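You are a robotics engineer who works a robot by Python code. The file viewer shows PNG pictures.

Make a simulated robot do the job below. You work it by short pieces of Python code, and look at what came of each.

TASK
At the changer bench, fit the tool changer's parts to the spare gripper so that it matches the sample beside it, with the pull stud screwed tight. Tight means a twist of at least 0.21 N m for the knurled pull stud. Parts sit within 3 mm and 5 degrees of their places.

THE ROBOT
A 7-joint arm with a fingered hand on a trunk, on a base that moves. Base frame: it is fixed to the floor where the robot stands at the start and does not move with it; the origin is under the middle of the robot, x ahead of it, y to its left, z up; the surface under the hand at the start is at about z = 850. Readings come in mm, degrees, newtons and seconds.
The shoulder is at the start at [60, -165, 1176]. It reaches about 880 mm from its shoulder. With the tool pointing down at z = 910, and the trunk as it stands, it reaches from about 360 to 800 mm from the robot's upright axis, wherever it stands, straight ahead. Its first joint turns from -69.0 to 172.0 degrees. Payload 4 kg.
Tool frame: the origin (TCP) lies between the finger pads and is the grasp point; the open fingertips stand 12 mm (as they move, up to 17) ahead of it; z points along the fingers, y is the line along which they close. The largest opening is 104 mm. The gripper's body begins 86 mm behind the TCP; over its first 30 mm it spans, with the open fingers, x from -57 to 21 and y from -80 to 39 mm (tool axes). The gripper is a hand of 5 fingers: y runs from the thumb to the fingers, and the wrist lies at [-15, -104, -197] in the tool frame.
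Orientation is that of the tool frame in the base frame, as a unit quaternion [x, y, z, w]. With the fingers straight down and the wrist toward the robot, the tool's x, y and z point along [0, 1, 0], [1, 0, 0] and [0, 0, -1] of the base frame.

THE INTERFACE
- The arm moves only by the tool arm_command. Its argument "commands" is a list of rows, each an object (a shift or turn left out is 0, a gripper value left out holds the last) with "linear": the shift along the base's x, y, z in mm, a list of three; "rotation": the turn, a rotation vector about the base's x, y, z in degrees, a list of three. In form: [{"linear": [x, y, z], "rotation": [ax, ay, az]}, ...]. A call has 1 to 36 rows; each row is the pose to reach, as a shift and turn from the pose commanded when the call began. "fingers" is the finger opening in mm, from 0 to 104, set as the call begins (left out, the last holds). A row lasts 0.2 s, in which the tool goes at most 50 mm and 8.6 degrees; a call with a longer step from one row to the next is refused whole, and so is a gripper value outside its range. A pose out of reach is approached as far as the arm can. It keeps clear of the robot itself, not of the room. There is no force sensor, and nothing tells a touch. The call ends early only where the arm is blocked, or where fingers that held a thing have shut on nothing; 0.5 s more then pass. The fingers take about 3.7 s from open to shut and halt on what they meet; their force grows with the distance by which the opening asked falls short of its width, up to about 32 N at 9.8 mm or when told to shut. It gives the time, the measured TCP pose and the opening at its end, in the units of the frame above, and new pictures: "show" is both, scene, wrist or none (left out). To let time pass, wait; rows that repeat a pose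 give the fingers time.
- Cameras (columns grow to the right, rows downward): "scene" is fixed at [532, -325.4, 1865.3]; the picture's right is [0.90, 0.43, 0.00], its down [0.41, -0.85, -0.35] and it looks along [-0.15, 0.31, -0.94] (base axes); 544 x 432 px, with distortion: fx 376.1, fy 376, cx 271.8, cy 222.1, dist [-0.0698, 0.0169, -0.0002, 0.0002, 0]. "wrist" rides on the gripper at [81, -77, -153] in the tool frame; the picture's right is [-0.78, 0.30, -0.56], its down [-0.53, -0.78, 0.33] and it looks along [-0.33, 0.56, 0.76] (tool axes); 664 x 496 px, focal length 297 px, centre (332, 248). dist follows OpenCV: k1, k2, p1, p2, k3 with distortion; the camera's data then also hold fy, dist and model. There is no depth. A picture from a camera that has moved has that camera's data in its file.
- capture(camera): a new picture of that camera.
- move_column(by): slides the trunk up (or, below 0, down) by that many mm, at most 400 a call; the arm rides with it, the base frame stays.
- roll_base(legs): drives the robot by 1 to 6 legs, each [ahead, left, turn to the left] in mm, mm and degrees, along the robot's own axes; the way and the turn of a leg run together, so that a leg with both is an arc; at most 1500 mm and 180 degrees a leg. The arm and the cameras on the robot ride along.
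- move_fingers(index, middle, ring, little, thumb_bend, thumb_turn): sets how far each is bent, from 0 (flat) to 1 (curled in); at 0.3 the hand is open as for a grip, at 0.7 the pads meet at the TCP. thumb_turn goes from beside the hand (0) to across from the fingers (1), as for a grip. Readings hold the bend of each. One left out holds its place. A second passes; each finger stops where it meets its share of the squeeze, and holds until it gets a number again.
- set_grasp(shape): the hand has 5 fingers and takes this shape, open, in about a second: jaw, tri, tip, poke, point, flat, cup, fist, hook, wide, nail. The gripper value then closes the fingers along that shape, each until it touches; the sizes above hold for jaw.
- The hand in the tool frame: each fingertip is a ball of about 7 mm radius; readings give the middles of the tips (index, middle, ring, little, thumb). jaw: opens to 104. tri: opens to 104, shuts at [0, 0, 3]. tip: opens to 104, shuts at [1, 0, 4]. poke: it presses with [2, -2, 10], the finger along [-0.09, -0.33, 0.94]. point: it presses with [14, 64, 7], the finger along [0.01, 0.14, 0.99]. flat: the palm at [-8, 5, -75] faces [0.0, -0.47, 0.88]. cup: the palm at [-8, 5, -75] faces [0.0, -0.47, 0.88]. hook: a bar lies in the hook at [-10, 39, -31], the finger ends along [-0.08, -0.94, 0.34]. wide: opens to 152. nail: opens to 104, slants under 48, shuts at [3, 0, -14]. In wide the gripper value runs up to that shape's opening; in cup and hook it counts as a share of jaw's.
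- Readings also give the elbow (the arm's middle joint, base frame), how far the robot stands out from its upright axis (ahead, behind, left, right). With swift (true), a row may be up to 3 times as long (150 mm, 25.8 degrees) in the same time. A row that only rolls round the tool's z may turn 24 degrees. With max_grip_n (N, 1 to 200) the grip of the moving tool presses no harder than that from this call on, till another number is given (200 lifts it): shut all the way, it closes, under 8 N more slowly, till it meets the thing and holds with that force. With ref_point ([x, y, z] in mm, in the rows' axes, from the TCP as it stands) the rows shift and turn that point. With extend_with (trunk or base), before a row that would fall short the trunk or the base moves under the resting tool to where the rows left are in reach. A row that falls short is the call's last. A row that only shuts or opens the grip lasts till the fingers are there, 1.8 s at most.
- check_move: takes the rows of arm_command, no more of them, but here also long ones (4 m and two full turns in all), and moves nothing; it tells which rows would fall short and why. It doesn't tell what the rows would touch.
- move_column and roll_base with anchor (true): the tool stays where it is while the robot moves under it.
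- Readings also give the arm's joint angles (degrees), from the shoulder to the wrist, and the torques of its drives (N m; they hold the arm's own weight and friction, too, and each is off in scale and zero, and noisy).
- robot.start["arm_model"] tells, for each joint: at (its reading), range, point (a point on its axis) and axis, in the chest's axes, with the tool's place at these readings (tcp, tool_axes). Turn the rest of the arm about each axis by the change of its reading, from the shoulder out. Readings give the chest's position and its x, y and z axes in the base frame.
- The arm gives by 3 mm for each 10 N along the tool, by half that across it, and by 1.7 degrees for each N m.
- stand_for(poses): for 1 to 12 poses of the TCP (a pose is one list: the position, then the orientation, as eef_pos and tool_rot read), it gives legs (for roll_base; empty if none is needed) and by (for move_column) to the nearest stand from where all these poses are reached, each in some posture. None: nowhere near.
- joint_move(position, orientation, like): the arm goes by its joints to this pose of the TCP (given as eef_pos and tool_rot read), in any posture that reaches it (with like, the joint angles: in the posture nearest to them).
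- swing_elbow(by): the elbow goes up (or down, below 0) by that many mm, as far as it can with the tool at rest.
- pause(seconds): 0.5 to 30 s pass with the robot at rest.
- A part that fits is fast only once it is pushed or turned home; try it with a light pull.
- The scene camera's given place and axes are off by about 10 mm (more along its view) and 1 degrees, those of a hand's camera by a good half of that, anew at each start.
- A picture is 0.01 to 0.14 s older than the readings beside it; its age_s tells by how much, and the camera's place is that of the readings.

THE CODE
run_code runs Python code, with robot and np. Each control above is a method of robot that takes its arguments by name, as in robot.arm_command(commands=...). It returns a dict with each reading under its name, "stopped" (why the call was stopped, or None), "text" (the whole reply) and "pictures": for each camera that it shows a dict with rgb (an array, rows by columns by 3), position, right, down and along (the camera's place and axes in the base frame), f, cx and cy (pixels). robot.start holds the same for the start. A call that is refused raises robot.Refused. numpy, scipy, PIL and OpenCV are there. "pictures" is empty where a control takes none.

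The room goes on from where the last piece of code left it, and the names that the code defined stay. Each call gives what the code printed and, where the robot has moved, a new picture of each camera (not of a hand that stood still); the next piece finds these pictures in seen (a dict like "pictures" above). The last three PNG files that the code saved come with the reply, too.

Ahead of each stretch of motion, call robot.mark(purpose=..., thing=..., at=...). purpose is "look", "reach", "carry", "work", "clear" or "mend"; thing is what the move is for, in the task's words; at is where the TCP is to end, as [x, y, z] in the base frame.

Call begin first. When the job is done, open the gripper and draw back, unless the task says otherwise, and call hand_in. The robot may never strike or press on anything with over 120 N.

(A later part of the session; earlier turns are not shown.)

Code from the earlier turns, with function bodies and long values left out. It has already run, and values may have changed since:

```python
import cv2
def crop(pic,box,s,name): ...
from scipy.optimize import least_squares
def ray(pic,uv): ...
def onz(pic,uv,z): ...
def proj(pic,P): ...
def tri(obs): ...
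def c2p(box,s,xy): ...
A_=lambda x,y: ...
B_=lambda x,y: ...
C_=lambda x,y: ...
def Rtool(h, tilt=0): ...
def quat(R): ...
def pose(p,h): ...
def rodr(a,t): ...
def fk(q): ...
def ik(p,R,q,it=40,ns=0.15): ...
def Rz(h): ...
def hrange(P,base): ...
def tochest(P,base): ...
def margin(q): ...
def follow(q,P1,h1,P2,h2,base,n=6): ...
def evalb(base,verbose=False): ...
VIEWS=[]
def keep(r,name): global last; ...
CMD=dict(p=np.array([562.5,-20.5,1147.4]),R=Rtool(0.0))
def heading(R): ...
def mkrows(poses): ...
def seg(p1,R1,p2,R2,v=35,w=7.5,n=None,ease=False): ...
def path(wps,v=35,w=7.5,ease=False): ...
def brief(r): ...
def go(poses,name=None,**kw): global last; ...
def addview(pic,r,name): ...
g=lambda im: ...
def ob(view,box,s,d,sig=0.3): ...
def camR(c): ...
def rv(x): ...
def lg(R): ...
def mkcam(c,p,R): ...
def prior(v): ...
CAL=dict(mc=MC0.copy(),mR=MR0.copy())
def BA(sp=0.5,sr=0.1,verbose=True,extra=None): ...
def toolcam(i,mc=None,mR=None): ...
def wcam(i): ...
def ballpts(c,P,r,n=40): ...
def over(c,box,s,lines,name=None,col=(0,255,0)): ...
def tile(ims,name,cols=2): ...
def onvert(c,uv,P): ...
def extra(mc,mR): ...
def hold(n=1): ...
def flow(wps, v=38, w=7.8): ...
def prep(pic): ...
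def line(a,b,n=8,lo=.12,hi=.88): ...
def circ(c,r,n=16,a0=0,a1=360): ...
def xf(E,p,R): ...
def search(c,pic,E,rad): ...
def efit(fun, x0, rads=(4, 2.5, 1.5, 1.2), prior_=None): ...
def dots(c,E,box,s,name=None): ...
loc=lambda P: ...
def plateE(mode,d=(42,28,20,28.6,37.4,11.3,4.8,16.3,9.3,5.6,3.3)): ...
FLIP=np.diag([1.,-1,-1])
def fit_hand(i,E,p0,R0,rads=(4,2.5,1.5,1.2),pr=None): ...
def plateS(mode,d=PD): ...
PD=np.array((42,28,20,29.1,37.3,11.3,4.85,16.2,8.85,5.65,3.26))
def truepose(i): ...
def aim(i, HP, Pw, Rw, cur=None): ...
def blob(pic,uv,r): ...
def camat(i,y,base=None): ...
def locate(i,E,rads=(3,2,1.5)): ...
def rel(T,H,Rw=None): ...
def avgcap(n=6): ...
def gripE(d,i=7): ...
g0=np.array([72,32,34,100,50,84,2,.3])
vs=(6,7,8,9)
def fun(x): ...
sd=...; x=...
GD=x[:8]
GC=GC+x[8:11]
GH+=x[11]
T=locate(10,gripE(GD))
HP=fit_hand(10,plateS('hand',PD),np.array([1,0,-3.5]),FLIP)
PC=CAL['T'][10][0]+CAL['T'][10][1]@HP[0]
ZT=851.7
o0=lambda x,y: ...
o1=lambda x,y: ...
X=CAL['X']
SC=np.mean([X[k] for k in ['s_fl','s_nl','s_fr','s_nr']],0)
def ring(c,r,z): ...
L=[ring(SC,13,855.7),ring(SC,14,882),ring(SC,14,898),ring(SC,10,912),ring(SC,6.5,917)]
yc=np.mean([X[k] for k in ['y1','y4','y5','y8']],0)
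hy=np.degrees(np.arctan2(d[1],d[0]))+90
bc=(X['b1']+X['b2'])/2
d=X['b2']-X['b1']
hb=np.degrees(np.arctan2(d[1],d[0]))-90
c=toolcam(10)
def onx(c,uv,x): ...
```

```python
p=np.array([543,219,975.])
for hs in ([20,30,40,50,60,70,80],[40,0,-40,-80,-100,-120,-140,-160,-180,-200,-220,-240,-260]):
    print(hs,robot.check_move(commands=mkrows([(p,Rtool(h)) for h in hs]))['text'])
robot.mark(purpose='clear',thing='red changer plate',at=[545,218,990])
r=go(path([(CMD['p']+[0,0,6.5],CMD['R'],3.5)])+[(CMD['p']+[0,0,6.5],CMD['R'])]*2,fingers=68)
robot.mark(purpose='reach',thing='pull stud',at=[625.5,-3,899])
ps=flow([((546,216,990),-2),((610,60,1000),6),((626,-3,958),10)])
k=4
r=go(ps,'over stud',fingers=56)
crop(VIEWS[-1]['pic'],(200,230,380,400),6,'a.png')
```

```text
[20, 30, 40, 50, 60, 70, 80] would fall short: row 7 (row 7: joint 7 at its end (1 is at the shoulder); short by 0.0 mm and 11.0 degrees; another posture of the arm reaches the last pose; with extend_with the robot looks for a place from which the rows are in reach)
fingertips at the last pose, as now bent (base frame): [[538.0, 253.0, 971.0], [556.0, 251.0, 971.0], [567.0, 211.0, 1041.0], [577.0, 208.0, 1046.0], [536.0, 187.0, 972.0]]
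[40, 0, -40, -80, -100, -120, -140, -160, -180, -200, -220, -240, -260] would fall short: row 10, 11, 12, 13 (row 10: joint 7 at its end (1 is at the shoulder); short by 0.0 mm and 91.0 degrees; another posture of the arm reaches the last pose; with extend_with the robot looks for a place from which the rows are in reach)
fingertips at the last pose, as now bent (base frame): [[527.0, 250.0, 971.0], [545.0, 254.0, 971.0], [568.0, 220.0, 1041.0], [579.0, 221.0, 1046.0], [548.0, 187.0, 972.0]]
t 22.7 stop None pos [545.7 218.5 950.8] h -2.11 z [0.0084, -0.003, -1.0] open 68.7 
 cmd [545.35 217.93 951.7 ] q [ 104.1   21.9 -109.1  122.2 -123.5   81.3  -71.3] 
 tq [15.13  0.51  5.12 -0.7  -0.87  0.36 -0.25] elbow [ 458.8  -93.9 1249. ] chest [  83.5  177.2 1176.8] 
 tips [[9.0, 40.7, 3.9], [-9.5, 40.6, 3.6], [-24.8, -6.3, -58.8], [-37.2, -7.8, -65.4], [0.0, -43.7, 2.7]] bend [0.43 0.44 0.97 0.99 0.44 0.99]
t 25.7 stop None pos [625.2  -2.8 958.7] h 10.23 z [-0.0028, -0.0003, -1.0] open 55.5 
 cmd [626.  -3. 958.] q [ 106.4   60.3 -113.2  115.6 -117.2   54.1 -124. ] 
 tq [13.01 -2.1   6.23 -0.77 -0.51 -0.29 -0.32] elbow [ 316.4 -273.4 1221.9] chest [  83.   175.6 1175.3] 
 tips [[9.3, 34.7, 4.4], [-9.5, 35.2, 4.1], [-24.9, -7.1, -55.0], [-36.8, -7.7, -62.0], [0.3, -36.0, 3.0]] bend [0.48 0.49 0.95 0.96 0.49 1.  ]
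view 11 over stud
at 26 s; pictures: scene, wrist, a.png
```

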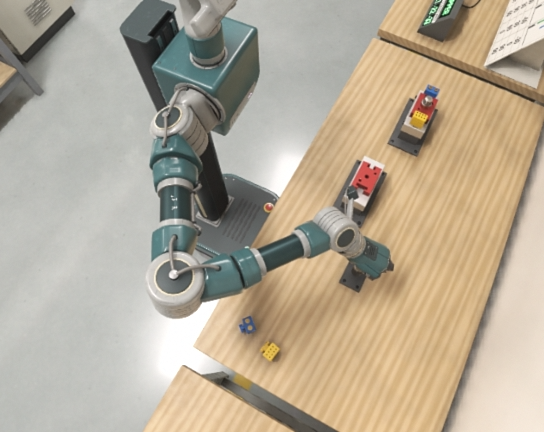

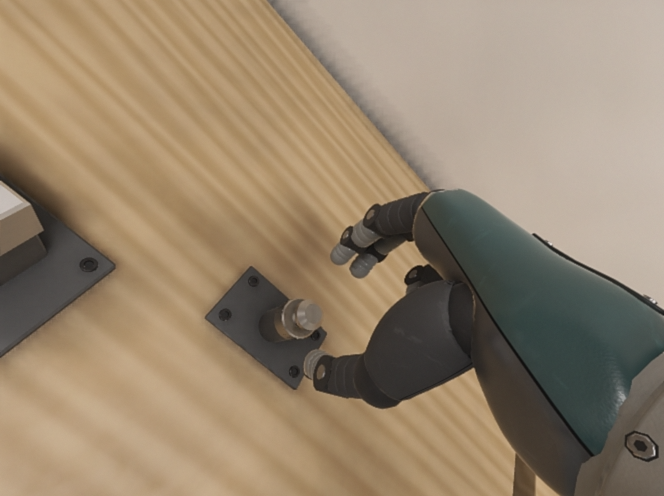

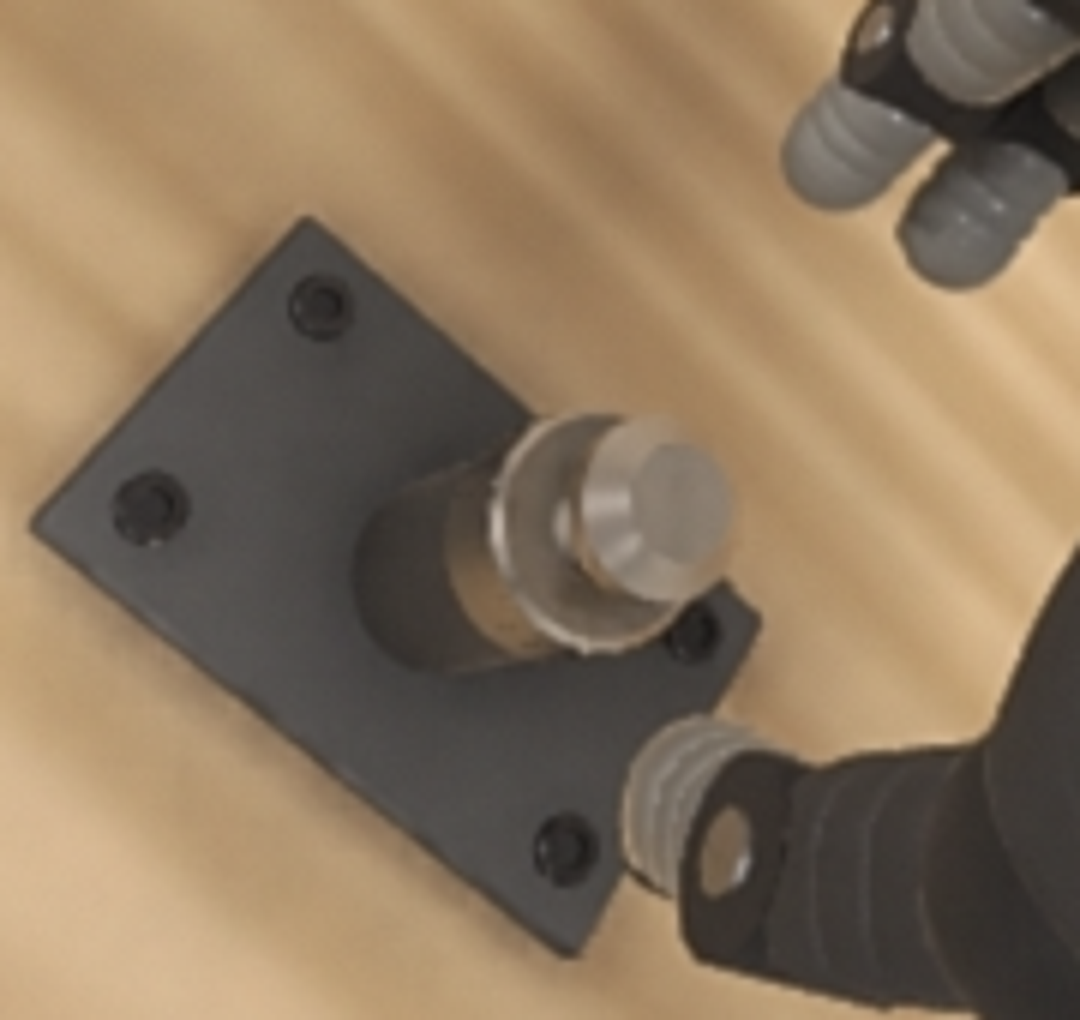

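```python
ob(11,(200,230),6,dict(s_fl=(321,307),s_nl=(151,508),s_nr=(565,849),s_fr=(692,634)),.3)
ob(11,(0,0),1,dict(g_fr=blob(VIEWS[11]['pic'],(89,264),11)),.4)
ob(11,(200,230),6,dict(st=(681,504)),.4);ob(0,(118,145),12,dict(st=(320,180)),.4);ob(1,(210,265),12,dict(st=(404,263)),.4)
sv={i:(CAL['cams'][i],CAL['T'][i]) for i in(6,7,8,9,10)};mc_old,mR_old=CAL['mc'].copy(),CAL['mR'].copy()
BA(extra=extra,verbose=False);X=CAL['X'];print(CAL['mc'],mc_old,lg(CAL['mR']@mR_old.T),X['st'],X['g_fr'],X['g_nl'],CAL['T'][11][0],CAL['T'][7][0],sv[7][1][0])
SC=np.mean([X[k] for k in ['s_fl','s_nl','s_fr','s_nr']],0);print(SC)
def fitring(obs,x0):
    def f(x):
        return np.array([np.linalg.norm(onz(c,uv,x[1])[:2]-X['st'][:2])-x[0] for c,uv in obs])
    s=least_squares(f,x0);return s.x,s.fun.std()
o=lambda L:[(wcam(11),c2p((200,230),6,p)) for p in L]
print('collar top',fitring(o([(590,412),(540,425),(505,465),(490,520),(505,585),(545,635),(595,655),(650,640)]),(15,903)))
print('collar bot',fitring(o([(475,465),(452,495),(443,540),(456,595),(485,637),(525,658)]),(15,887)))
print('head',fitring(o([(650,417),(605,435),(581,495),(600,560),(665,602),(725,570),(739,520)]),(12,918)))
```

```text
[  83.92  -75.9  -149.31] [  83.87  -75.67 -149.24] [-0.04  0.    0.  ] [624.9   -3.03 925.99] [578.9  130.01 859.36] [507.18 310.14 859.37] [625.14  -1.94 958.55] [543.3  218.51 965.54] [543.23 218.74 965.55]
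[625.5   -2.8  856.16]
collar top (array([ 15.05, 905.93]), np.float64(0.12651191690827485))
collar bot (array([ 14.62, 891.06]), np.float64(0.17188386677390632))
head (array([ 10.89, 921.68]), np.float64(0.30038496391260117))
at 26 s; pictures: none, as the robot has not moved
```

```python
SP=np.array([625.1,-2.9,891.])
p,R=truepose(11)
pt=VIEWS[11]['cp']+np.array([624.7,-3.0,904])-p;print(pt)
robot.mark(purpose='reach',thing='pull stud',at=pt.tolist())
r=go(path([(pt+[0,0,18],10,20),(pt,10,9)]),'at stud')
r=go(hold(1),'stud gripped',fingers=10,max_grip_n=20)
L=[ring(SP,15,891),ring(SP,15,906),ring(SP,11,921.7),ring(SP,7,926)]
tile([over(wcam(i),(270,230,400,370),5,L) for i in(12,13)],'a.png')
```

```text
[625.56  -4.06 903.45]
t 27.0 stop None pos [625.5  -3.9 904.6] h 10.23 z [-0.0028, -0.0003, -1.0] open 55.5 
 cmd [625.56  -4.06 903.45] q [ 100.1   59.1 -115.9  114.1 -126.    49.2 -118.8] 
 tq [12.47 -0.77  6.07  0.11 -0.68 -0.21 -0.24] elbow [ 329.6 -270.4 1198. ] chest [  82.1  175.4 1176.5] 
 tips [[9.3, 34.7, 4.4], [-9.5, 35.2, 4.1], [-24.9, -7.1, -55.0], [-36.8, -7.7, -62.0], [0.3, -36.0, 3.0]] bend [0.48 0.49 0.95 0.96 0.49 1.  ]
view 12 at stud
t 28.5 stop None pos [624.8  -2.3 902.4] h 10.23 z [-0.0028, -0.0003, -1.0] open 19.3 
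 cmd [625.56  -4.06 903.45] q [ 100.    59.1 -115.9  114.3 -126.2   49.2 -118.7] 
 tq [13.36 -0.59  6.    0.13 -0.5  -0.24 -0.28] elbow [ 327.4 -268.  1205.2] chest [  82.4  175.3 1176.5] 
 tips [[9.5, 15.8, 3.9], [-9.8, 17.0, 4.0], [-25.1, -7.1, -60.5], [-35.9, -8.3, -66.2], [-0.2, -20.1, 3.8]] bend [0.63 0.63 0.98 0.99 0.6  1.  ]
view 13 stud gripped
at 28 s; pictures: scene, wrist, a.png
```

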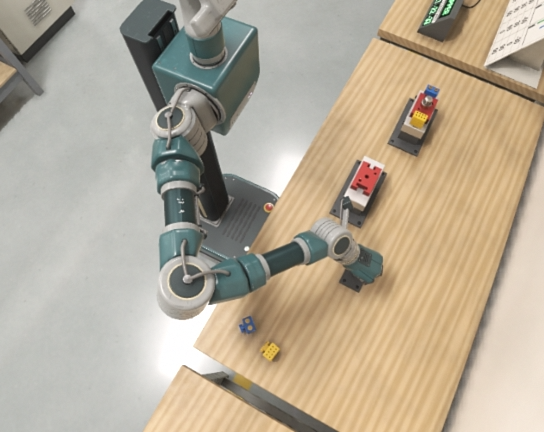

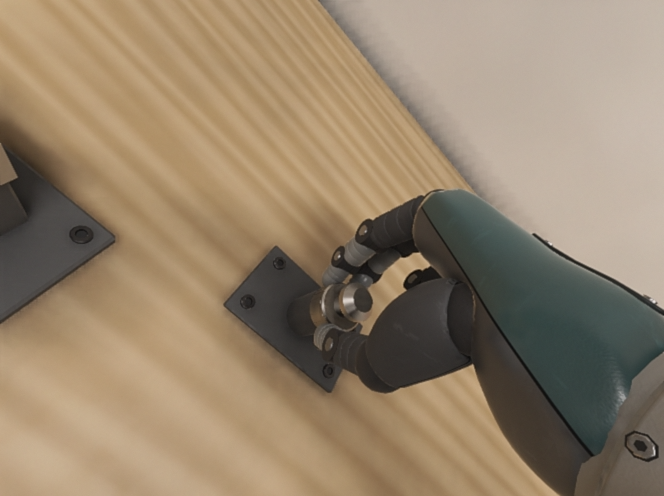

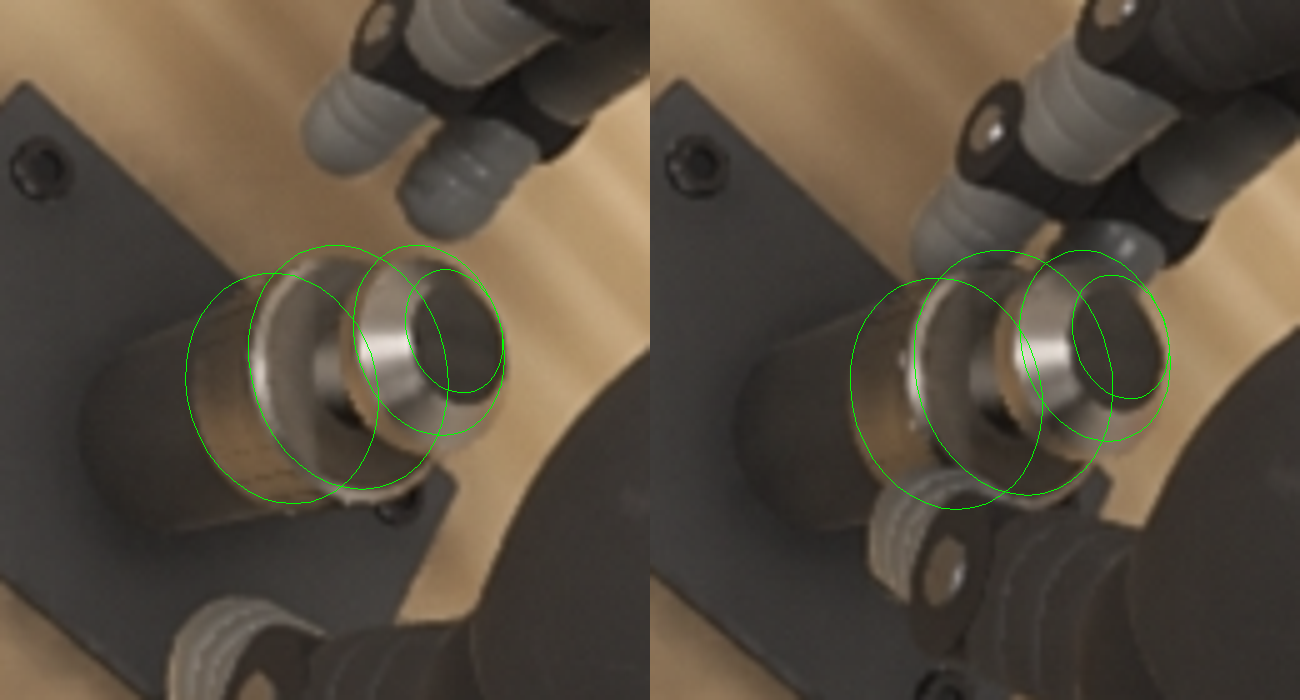

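```python
robot.mark(purpose='carry',thing='pull stud',at=[542.8,219.7,978])
r=go(path([(CMD['p']+[0,0,10],CMD['R'],5),(CMD['p']+[0,0,50],CMD['R'],13)]),'stud lifted')
crop(VIEWS[-1]['pic'],(240,240,400,380),7,'a.png')
```

```text
t 30.2 stop None pos [624.7  -4.1 955.1] h 10.23 z [-0.0028, -0.0003, -1.0] open 19.0 
 cmd [625.56  -4.06 953.45] q [ 105.5   60.6 -113.1  115.7 -118.    53.8 -123.8] 
 tq [13.74 -1.69  6.8  -0.4  -0.54 -0.31 -0.29] elbow [ 320.4 -274.7 1216.2] chest [  82.2  175.3 1176.5] 
 tips [[9.5, 15.8, 3.9], [-10.7, 15.8, 4.1], [-24.7, -5.4, -65.1], [-37.3, -5.8, -69.6], [-0.3, -20.0, 1.8]] bend [0.63 0.63 1.   1.   0.6  1.  ]
view 14 stud lifted
at 30 s; pictures: scene, wrist, a.png
```

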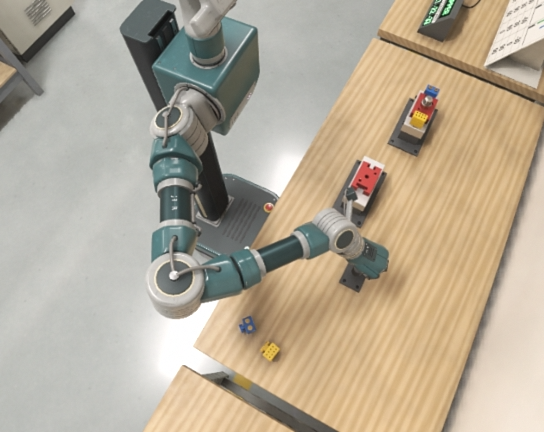

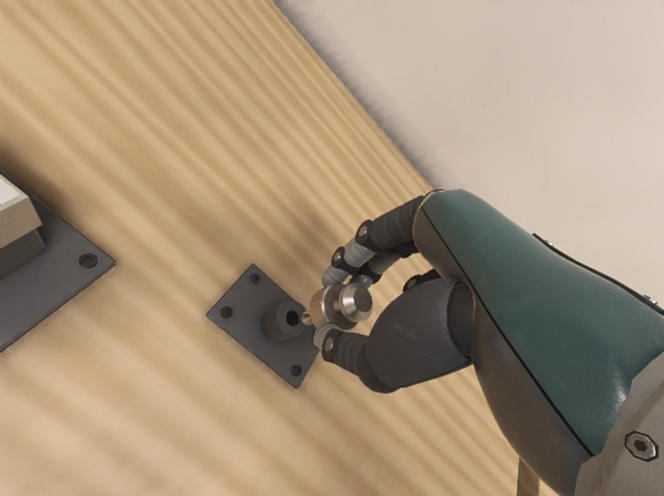

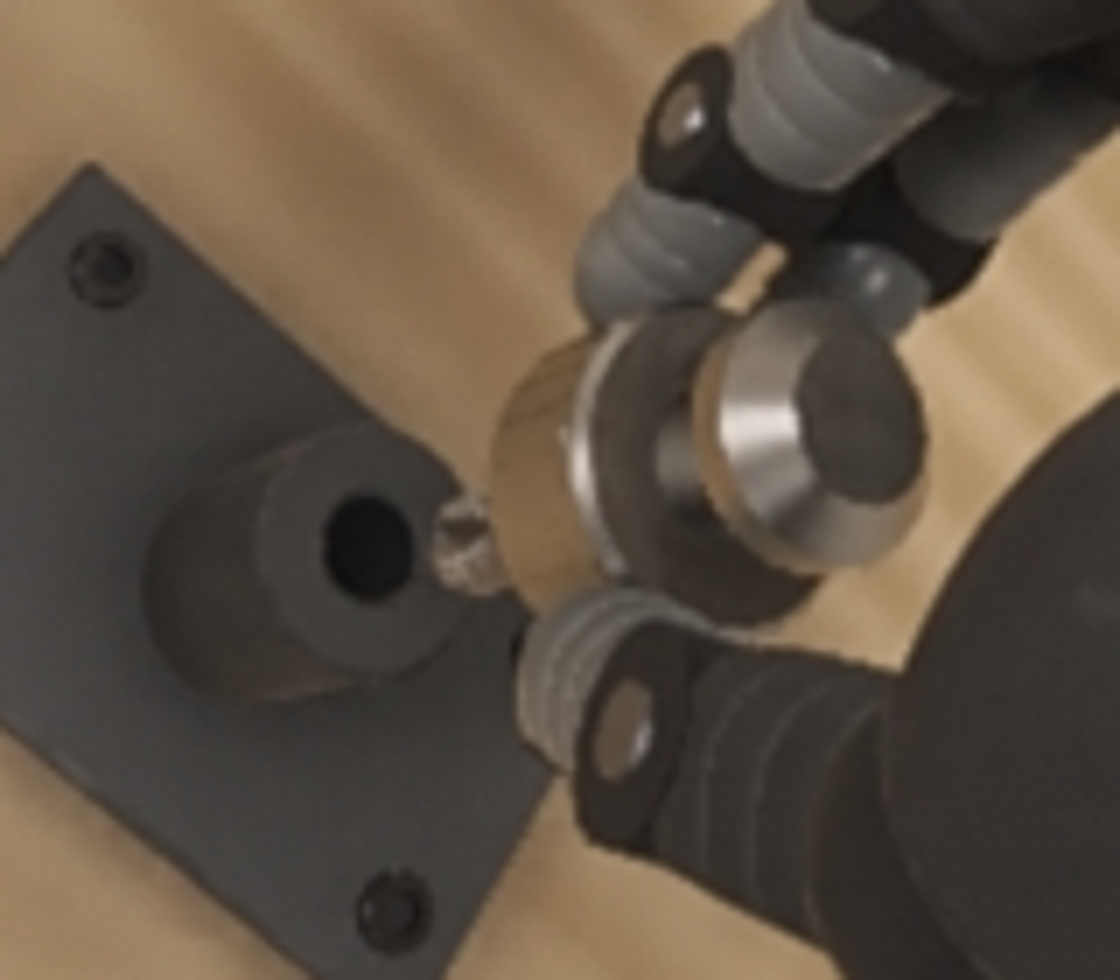

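```python
def autoblobs(i,names,sig=.3):
    c=wcam(i)
    for n in names:
        P=CAL['X'][n];uv=proj(c,P)[0];rr=(5 if n[0]=='s' else 6)*c['f']/((P-c['position'])@c['along'])*1.25+1
        b=blob(VIEWS[i]['pic'],uv,rr);ob(i,(0,0),1,{n:b},sig);print(i,n,np.array(b)-uv)
for i in(12,13,14): autoblobs(i,['s_fl','s_nl','g_fr']+(['s_nr'] if i==14 else []))
ob(12,(270,230),5,dict(st=(459,342)),.3);ob(13,(270,230),5,dict(st=(470,348)),.3)
BA(extra=extra,verbose=False);X=CAL['X'];print(CAL['mc'],X['st'],[CAL['T'][i][0] for i in(11,12,13,14)])
def studE(d,az,tip=False,full=False):
    rt,zt,rh,zh,zh2,rc,zc,ri,zi,zb,L=d
    E=[circ((0,0,zt),rt,24,az-130,az+130),circ((0,0,zh),rh,20,az-60,az+120),circ((0,0,zh2),rh,10,az-50,az+60),circ((0,0,zc),rc,12,az-60,az+(100 if full else 25)),circ((0,0,zi),ri,10,az-50,az+20),circ((0,0,zb),rc,14,az-75,az+(70 if full else 35))]
    a=np.radians(az-84);E+=[line((rc*np.cos(a),rc*np.sin(a),zb),(rc*np.cos(a),rc*np.sin(a),7),4)]
    if tip: E+=[circ((0,0,-L),4.9,14,az-85,az+85)]
    return np.vstack(E)
s0=np.array([7,35,11,31,28,15,15,14.2,16,0,28.])
SP=np.r_[X['st'][:2],891.]
x,sd=efit(lambda x:[(wcam(i),VIEWS[i]['pic'],xf(studE(x[:11],142,full=i<13),SP+np.r_[x[11:13],0],np.eye(3))) for i in(11,12,13)],np.r_[s0,0,0],(2,1.5,1.2),lambda x:np.r_[(x[:11]-s0)/1.5,x[11:]/.7]);print(x,sd)
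SD=x[:11].copy();SP[:2]+=x[11:13]
T=CAL['T'][13];HS=(T[1].T@(SP-T[0]),FLIP);print(HS[0],T[1].T@[0,0,1])
pr=lambda x:x/[1,1,1,2,2,.01]
fit_hand(13,studE(SD,42),*HS,(2,1.5),pr);HS=fit_hand(14,studE(SD,42),*HS,(2,1.5),pr)
tile([dots(wcam(12),xf(studE(SD,142,full=True),SP,np.eye(3)),(290,270,380,340),8)]+[over(toolcam(14),(290,270,380,340),8,[xf(circ((0,0,-L),5,30,0,359),*HS)[:,:3] for L in(26,32)]),dots(toolcam(14),xf(studE(SD,42,True),*HS),(290,270,380,340),8)],'a.png')
```

```text
12 s_fl [1.17 2.91]
12 s_nl [1.2  2.29]
12 g_fr [0.31 2.3 ]
13 s_fl [0.25 1.19]
13 s_nl [-0.12  0.7 ]
13 g_fr [-1.01  0.31]
14 s_fl [1.11 0.26]
14 s_nl [0.85 0.43]
14 g_fr [ 0.17 -0.09]
14 s_nr [1.   0.72]
[  83.8   -75.14 -148.8 ] [625.22  -3.57 925.19] [array([624.77,  -2.28, 958.81]), array([625.22,  -2.66, 903.95]), array([625.2 ,  -2.01, 902.77]), array([623.92,  -3.1 , 954.27])]
edge fit: n 255 of 282 med px 0.20
[ 7.   32.22 11.23 28.13 28.17 15.19 11.65 14.1  12.77 -2.58 28.    1.32 -0.88] [0.04 0.24 0.05 0.25 0.26 0.06 0.31 0.25 0.51 0.33 1.5  0.15 0.12]
[-2.64  0.92 11.77] [-0. -0. -1.]
edge fit: n 82 of 94 med px 0.09
in hand 13 [-2.86  0.37 12.2 ] drot [-0.13 -0.23  0.  ] sd [0.22 0.2  0.43 0.29 0.23 0.01]
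edge fit: n 90 of 94 med px 0.10
in hand 14 [-2.85  0.28 12.29] drot [ 0.29 -0.19 -0.  ] sd [0.18 0.19 0.43 0.22 0.21 0.01]
at 30 s; pictures: a.png
```

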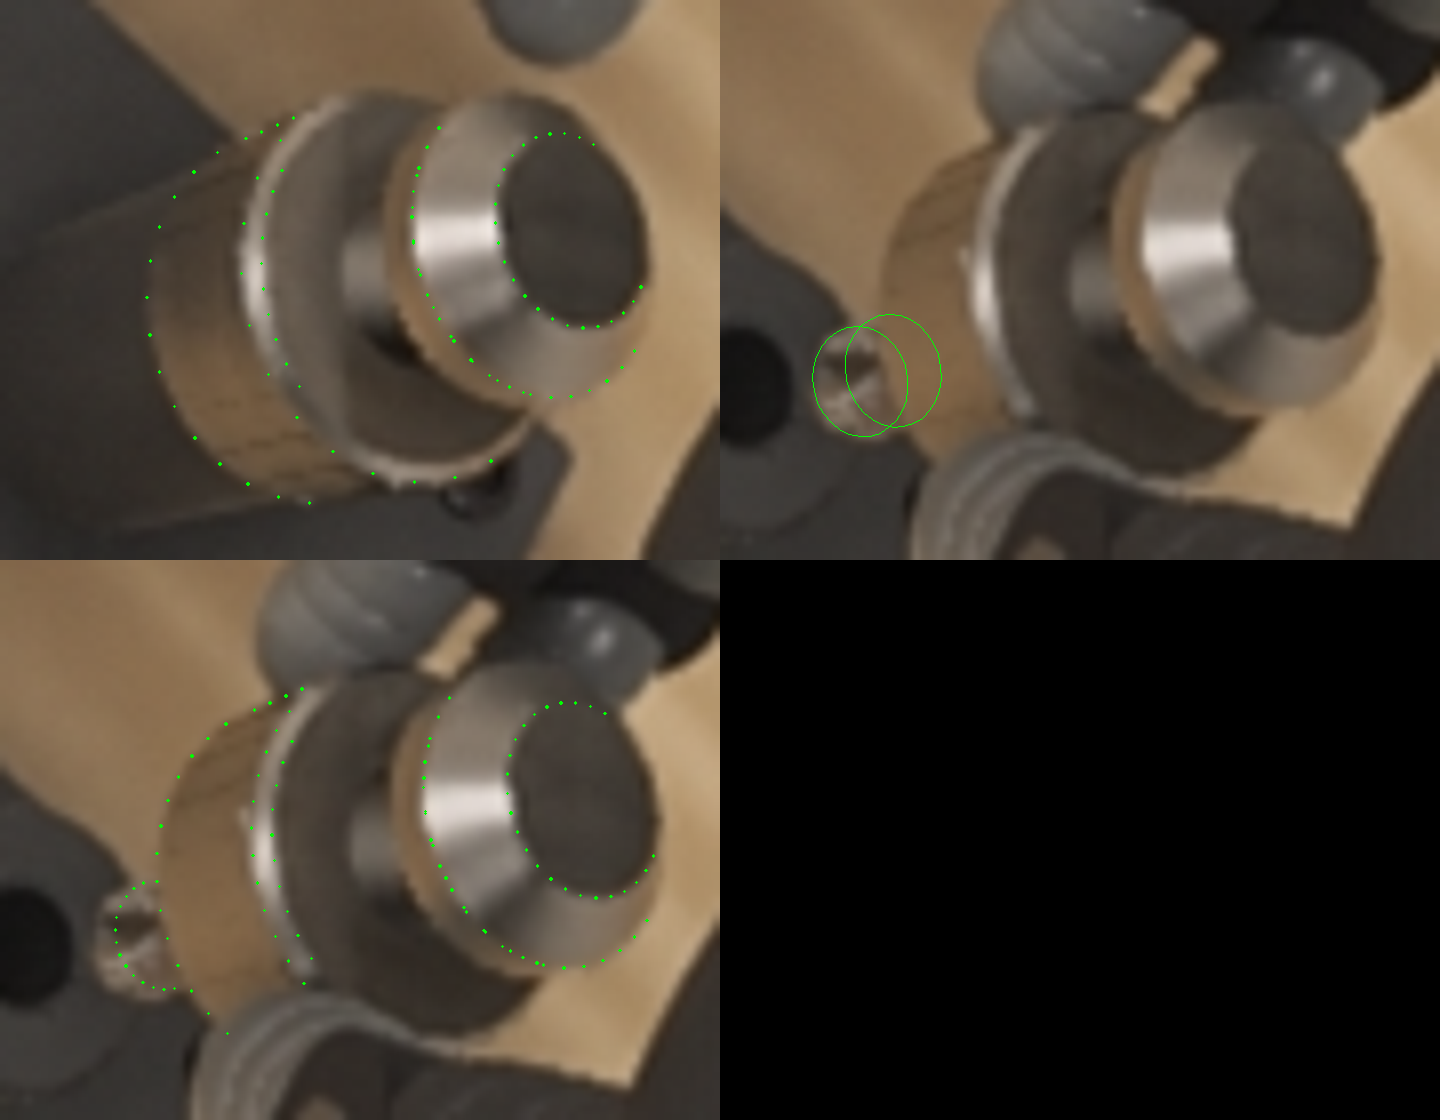

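```python
CAL['mc'],CAL['mR']=mc_old,mR_old
for i in sv: CAL['cams'][i],CAL['T'][i]=sv[i]
SD=np.array([6.89,34.25,11.05,30.2,27.2,14.95,14.0,13.87,15.1,0,29.5])
HS=fit_hand(14,studE(SD,42,True),np.array([-1,-1,12.]),FLIP,(2,1.5),lambda x:x/[.7,.7,1.5,1,1,.01])
ps=flow([((615,25,1010),16),((562,170,1025),48),((544.5,214,1014),60)])
print(robot.check_move(commands=mkrows(ps))['text'])
r=go(ps,'stud over plate')
crop(VIEWS[-1]['pic'],(160,200,420,440),4,'a.png')
```

```text
edge fit: n 103 of 108 med px 0.13
in hand 14 [-1.29 -1.44 11.64] drot [ 0.26 -0.37 -0.  ] sd [0.18 0.16 0.39 0.1  0.12 0.01]
every row is in reach
fingertips at the last pose, as now bent (base frame): [[543.0, 233.0, 1010.0], [560.0, 223.0, 1010.0], [563.0, 198.0, 1079.0], [572.0, 191.0, 1084.0], [533.0, 197.0, 1012.0]]
t 32.5 stop None pos [ 542.6  215.  1015.6] h 59.87 z [-0.0039, 0.001, -1.0] open 19.0 
 cmd [ 544.5  214.  1014. ] q [ 107.9   38.8 -104.   117.3  -92.1   46.3 -157.8] 
 tq [14.76 -1.03  6.45 -2.04 -0.37 -0.69 -0.29] elbow [ 407.8 -180.8 1257.5] chest [  83.7  176.3 1176.7] 
 tips [[9.5, 15.8, 3.9], [-10.7, 15.8, 4.1], [-24.7, -5.4, -65.1], [-37.3, -5.8, -69.6], [-0.3, -20.0, 1.8]] bend [0.63 0.63 1.   1.   0.6  1.  ]
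view 15 stud over plate
at 33 s; pictures: scene, wrist, a.png
```

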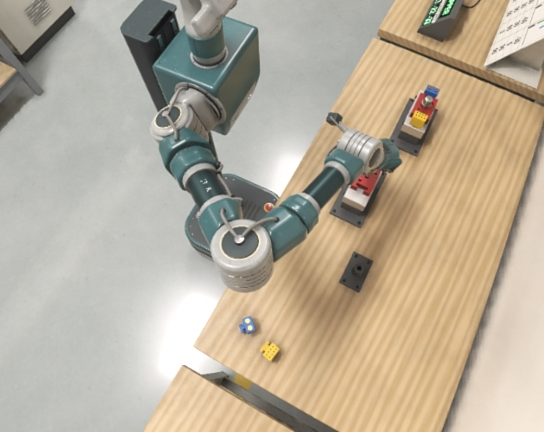

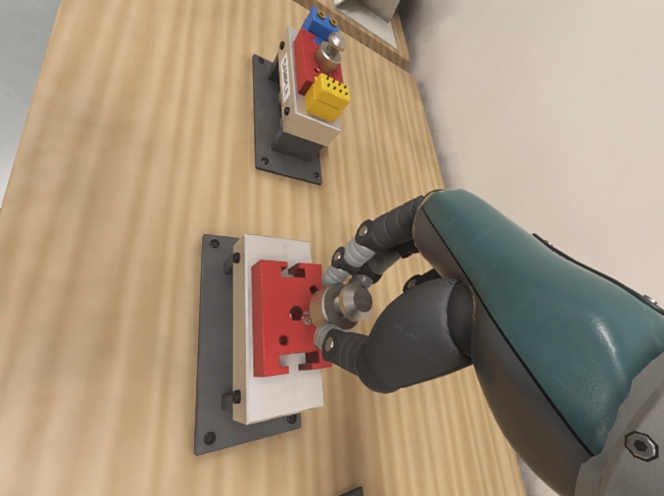

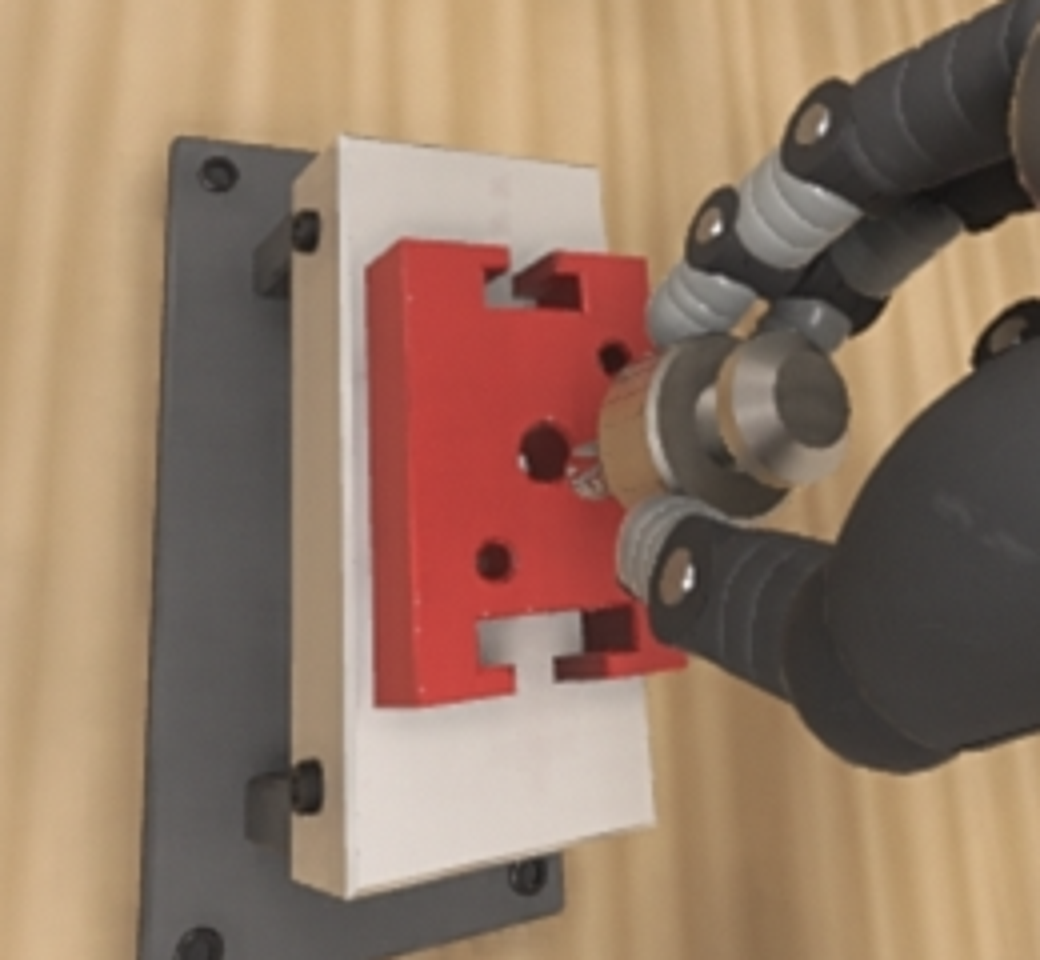

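```python
def visible(o,P,boxes,eps=.25):
    vis=np.ones(len(P),bool);D=o-P
    for lo,hi in boxes:
        lo=np.array(lo,float)+eps;hi=np.array(hi,float)-eps
        with np.errstate(divide='ignore',invalid='ignore'):
            t1=(lo-P)/D;t2=(hi-P)/D
        tn=np.minimum(t1,t2).max(1);tf=np.maximum(t1,t2).min(1)
        vis&=~((tn<tf)&(tf>0)&(tn<1))
    return vis
def prism(poly,z0,z1,step=2.5,vert=True,bottom=True,m=1.5):
    E=[];n=len(poly)
    for k in range(n):
        a,b=np.array(poly[k],float),np.array(poly[(k+1)%n],float);L=np.linalg.norm(b-a)
        for z in ([z0,z1] if bottom else [z1]): E.append(line(np.r_[a,z],np.r_[b,z],max(2,int(L/step)),min(.45,m/L),1-min(.45,m/L)))
        if vert: E.append(line(np.r_[a,z0],np.r_[a,z1],max(2,int((z1-z0)/step/1.5)),.2,.8))
    return np.vstack(E)
def rect(x0,x1,y0,y1): return [(x0,y0),(x1,y0),(x1,y1),(x0,y1)]
L,Wd,H,a,b,n1,n2,w1,w2,_,_=PD
half_=[(L,Wd),(L,n2),(b,n2),(b,n1),(a,n1)];h2=[(-L,-Wd),(-L,-w2),(-b,-w2),(-b,-w1),(-a,-w1)]
PPOLY=half_+[(x,-y) for x,y in half_[::-1]]+h2+[(x,-y) for x,y in h2[::-1]]
PE=prism(PPOLY,-20,0)
PBOX=[((-a,-Wd,-20),(a,Wd,0))]
for sg in(1,-1):
    for x0,x1,y0 in [(a-1,L,n1),(b,L,n2),(-L,-a+1,w1),(-L,-b,w2)]: PBOX.append(((x0,min(sg*y0,sg*Wd),-20),(x1,max(sg*y0,sg*Wd),0)))
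GBOX=[((-72,-32,-54),(72,32,-20))]
HANDMASK=[(296,300),(318,262),(340,225),(365,205),(420,180),(664,180),(664,496),(520,496),(470,385),(385,412),(340,395),(300,365)]
def inpoly(uv,poly): 
    c=np.array(poly,np.float32);return np.array([cv2.pointPolygonTest(c,(float(u),float(v)),False)>=0 for u,v in uv])
def select(c,E,p,R,boxes,masks=()):
    o=R.T@(c['position']-p);k=visible(o,E[:,:3],boxes);uv=proj(c,E[:,:3]@R.T+p)
    for m in masks: k&=~inpoly(uv,m)
    return E[k]
PH=GH+0.1
def locP(i,masks=(HANDMASK,),rads=(4,2.5,1.5,1.2),sp=.7,sr=.12,show=None):
    b=prior(VIEWS[i]);E=xf(select(camat(i,np.zeros(6),b)[0],PE,PC,Rz(PH),PBOX+GBOX,masks),PC,Rz(PH))
    x,sd=efit(lambda x:[(camat(i,x,b)[0],VIEWS[i]['pic'],E)],np.zeros(6),rads,lambda x:x/[sp,sp,sp,sr,sr,sr])
    c,T=camat(i,x,b);print('locP',i,x,sd,'true-cmd',T[0]-VIEWS[i]['cp'],lg(T[1]@VIEWS[i]['cR'].T));CAL['cams'][i]=c;CAL['T'][i]=T
    if show: dots(c,E,(220,210,420,410),5,show)
    return T
T=locP(15,show='a.png')
HS=fit_hand(15,studE(SD,42,True),np.array([-1,-1,12.]),FLIP,(2,1.5),lambda x:x/[.7,.7,1.5,1,1,.01])
print('collar rel',T[0]+T[1]@HS[0]-PC,'axis',T[1]@HS[1][:,2]*57.3)
crop(VIEWS[15]['pic'],(240,0,370,190),6,'b.png')
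c=wcam(15);print([(n,np.array(blob(c,proj(c,X[n])[0],8))-proj(c,X[n])[0]) for n in ['g_nl','g_nr']])
```

```text
edge fit: n 173 of 183 med px 0.11
locP 15 [-0.54  0.19  0.43 -0.02  0.03 -0.01] [0.12 0.12 0.15 0.1  0.09 0.06] true-cmd [-2.91  1.71  1.73] [ 0.13  0.19 -0.11]
edge fit: n 103 of 108 med px 0.12
in hand 15 [-1.23 -1.36 11.58] drot [ 0.16 -0.36 -0.  ] sd [0.17 0.16 0.37 0.1  0.11 0.01]
collar rel [-0.9  -5.71 47.44] axis [-0.04  0.18 57.3 ]
[('g_nl', array([-1.  , -0.75])), ('g_nr', array([-0.73,  0.66]))]
at 33 s; pictures: a.png, b.png
```

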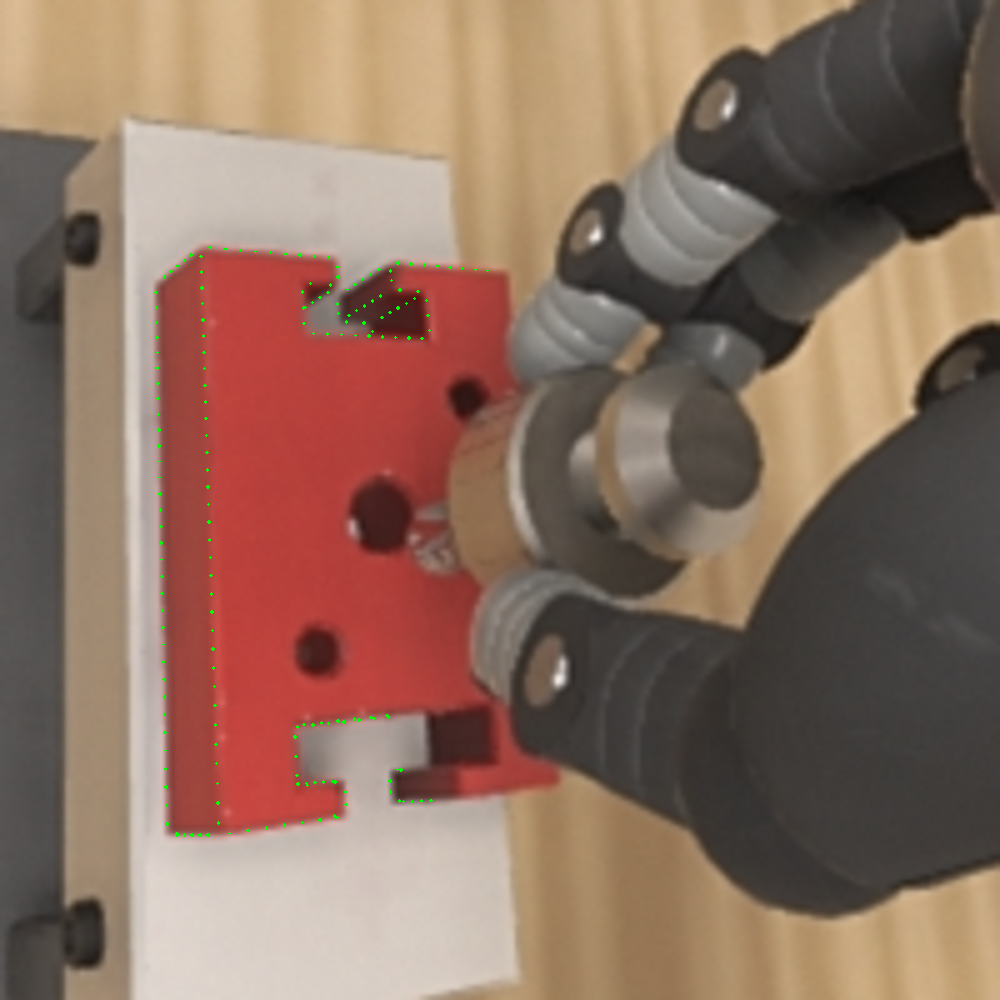

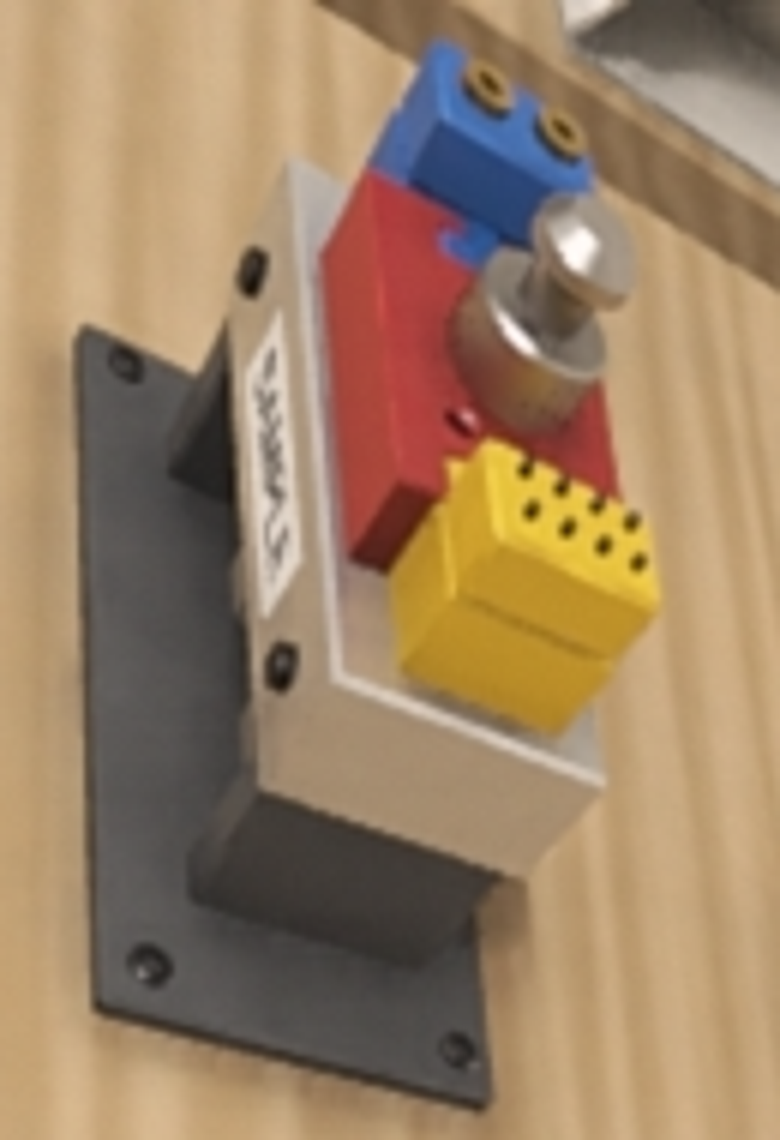

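```python
def studfit(i,tip=False,H0=None):
    H0=HS if H0 is None else H0
    H=fit_hand(i,studE(SD,42,tip),H0[0],FLIP,(3,2,1.5),lambda x:x/[.7,.7,1.5,1.5,1.5,.01]);T=CAL['T'][i]
    print('  collar rel',T[0]+T[1]@H[0]-PC,'axis',(T[1]@H[1][:,2]*57.3)[:2]);return H
pt=CMD['p']+np.array([0.9,5.71,33.5-47.44])
r=go(path([(pt,CMD['R'],6)]),'stud at mouth');T=locP(16,show='a.png');HS=studfit(16,True)
```

```text
t 33.6 stop None pos [ 544.2  222.1 1000.3] h 59.98 z [-0.0019, 0.0005, -1.0] open 19.0 
 cmd [ 545.4   219.71 1000.06] q [ 106.4   37.7 -104.7  117.   -94.8   45.4 -156.1] 
 tq [14.69  0.47  6.83 -1.43 -0.42 -0.83 -0.29] elbow [ 411.3 -181.  1253. ] chest [  83.7  176.5 1176.7] 
 tips [[9.5, 15.8, 3.9], [-10.7, 15.8, 4.1], [-24.7, -5.4, -65.1], [-37.3, -5.8, -69.6], [-0.3, -20.0, 1.8]] bend [0.63 0.63 1.   1.   0.6  1.  ]
view 16 stud at mouth
edge fit: n 152 of 165 med px 0.10
locP 16 [-1.51  0.04  0.95  0.04  0.03  0.05] [0.11 0.1  0.15 0.1  0.1  0.06] true-cmd [-2.96  1.85  1.66] [0.12 0.14 0.02]
edge fit: n 104 of 108 med px 0.11
in hand 16 [-1.3  -1.48 11.63] drot [ 0.39 -0.38  0.  ] sd [0.18 0.16 0.38 0.1  0.11 0.01]
  collar rel [-0.03 -0.01 33.38] axis [0.01 0.4 ]
at 34 s; pictures: scene, wrist, a.png
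```

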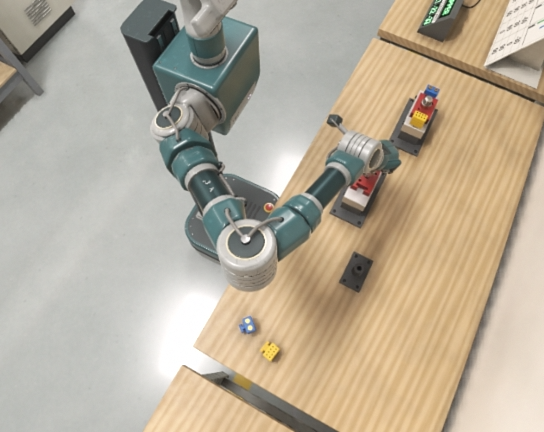

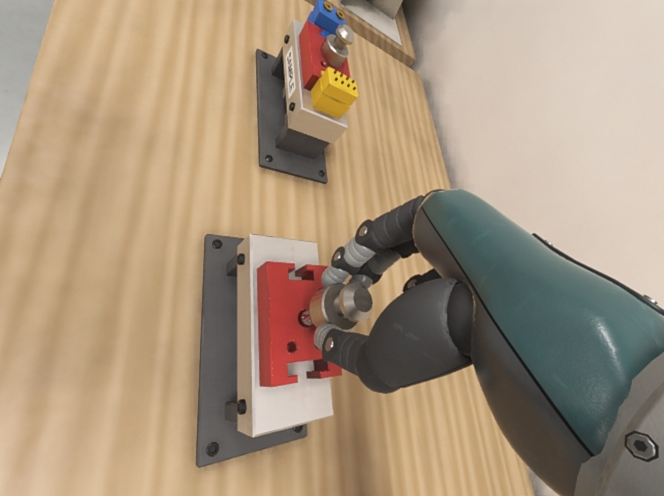

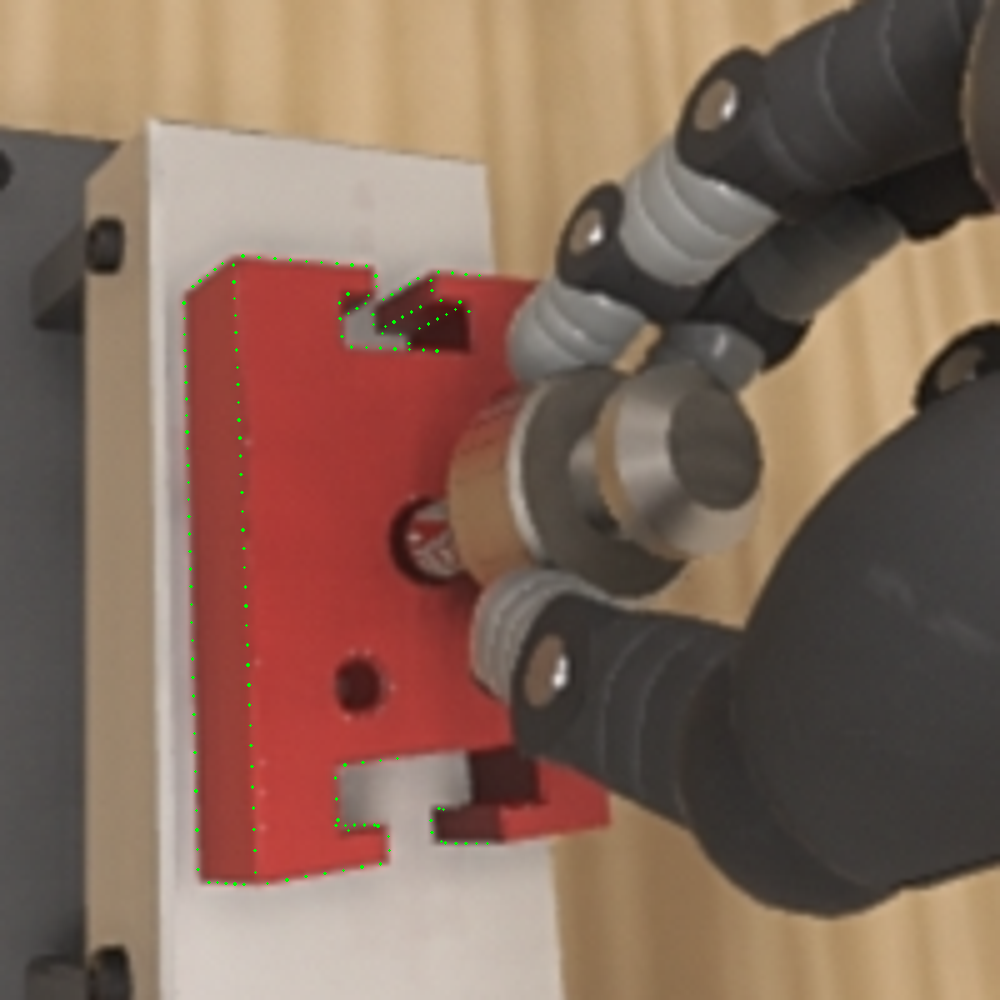

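```python
r=go(path([(CMD['p']+[0,.1,-8],CMD['R'],3),(CMD['p']+[0,.1,-24.5],CMD['R'],4.5)]),'stud in');T=locP(17,show='a.png');HS=studfit(17)
```

```text
t 35.3 stop None pos [543.8 221.5 976. ] h 59.98 z [-0.0019, 0.0005, -1.0] open 18.6 
 cmd [545.4  219.81 975.56] q [ 103.7   37.4 -106.1  117.1  -99.1   43.6 -154.5] 
 tq [15.12  0.15  6.83 -1.64 -0.49 -0.85 -0.24] elbow [ 412.5 -178.  1237.6] chest [  83.4  176.3 1176.7] 
 tips [[9.4, 14.4, 4.5], [-7.9, 16.8, 4.3], [-25.4, -4.3, -66.5], [-37.3, -5.8, -69.6], [-1.6, -19.8, 2.2]] bend [0.63 0.62 1.   1.   0.62 1.  ]
view 17 stud in
edge fit: n 120 of 127 med px 0.10
locP 17 [-1.27  0.75  0.2   0.1   0.01  0.08] [0.09 0.07 0.15 0.14 0.09 0.07] true-cmd [-3.18  1.94  0.88] [0.18 0.09 0.11]
edge fit: n 87 of 94 med px 0.10
in hand 17 [-1.1  -1.33 11.75] drot [-0.73 -0.04 -0.  ] sd [0.18 0.18 0.43 0.21 0.22 0.01]
  collar rel [-0.34  0.43  7.98] axis [-0.31 -0.79]
at 35 s; pictures: scene, wrist, a.png
```

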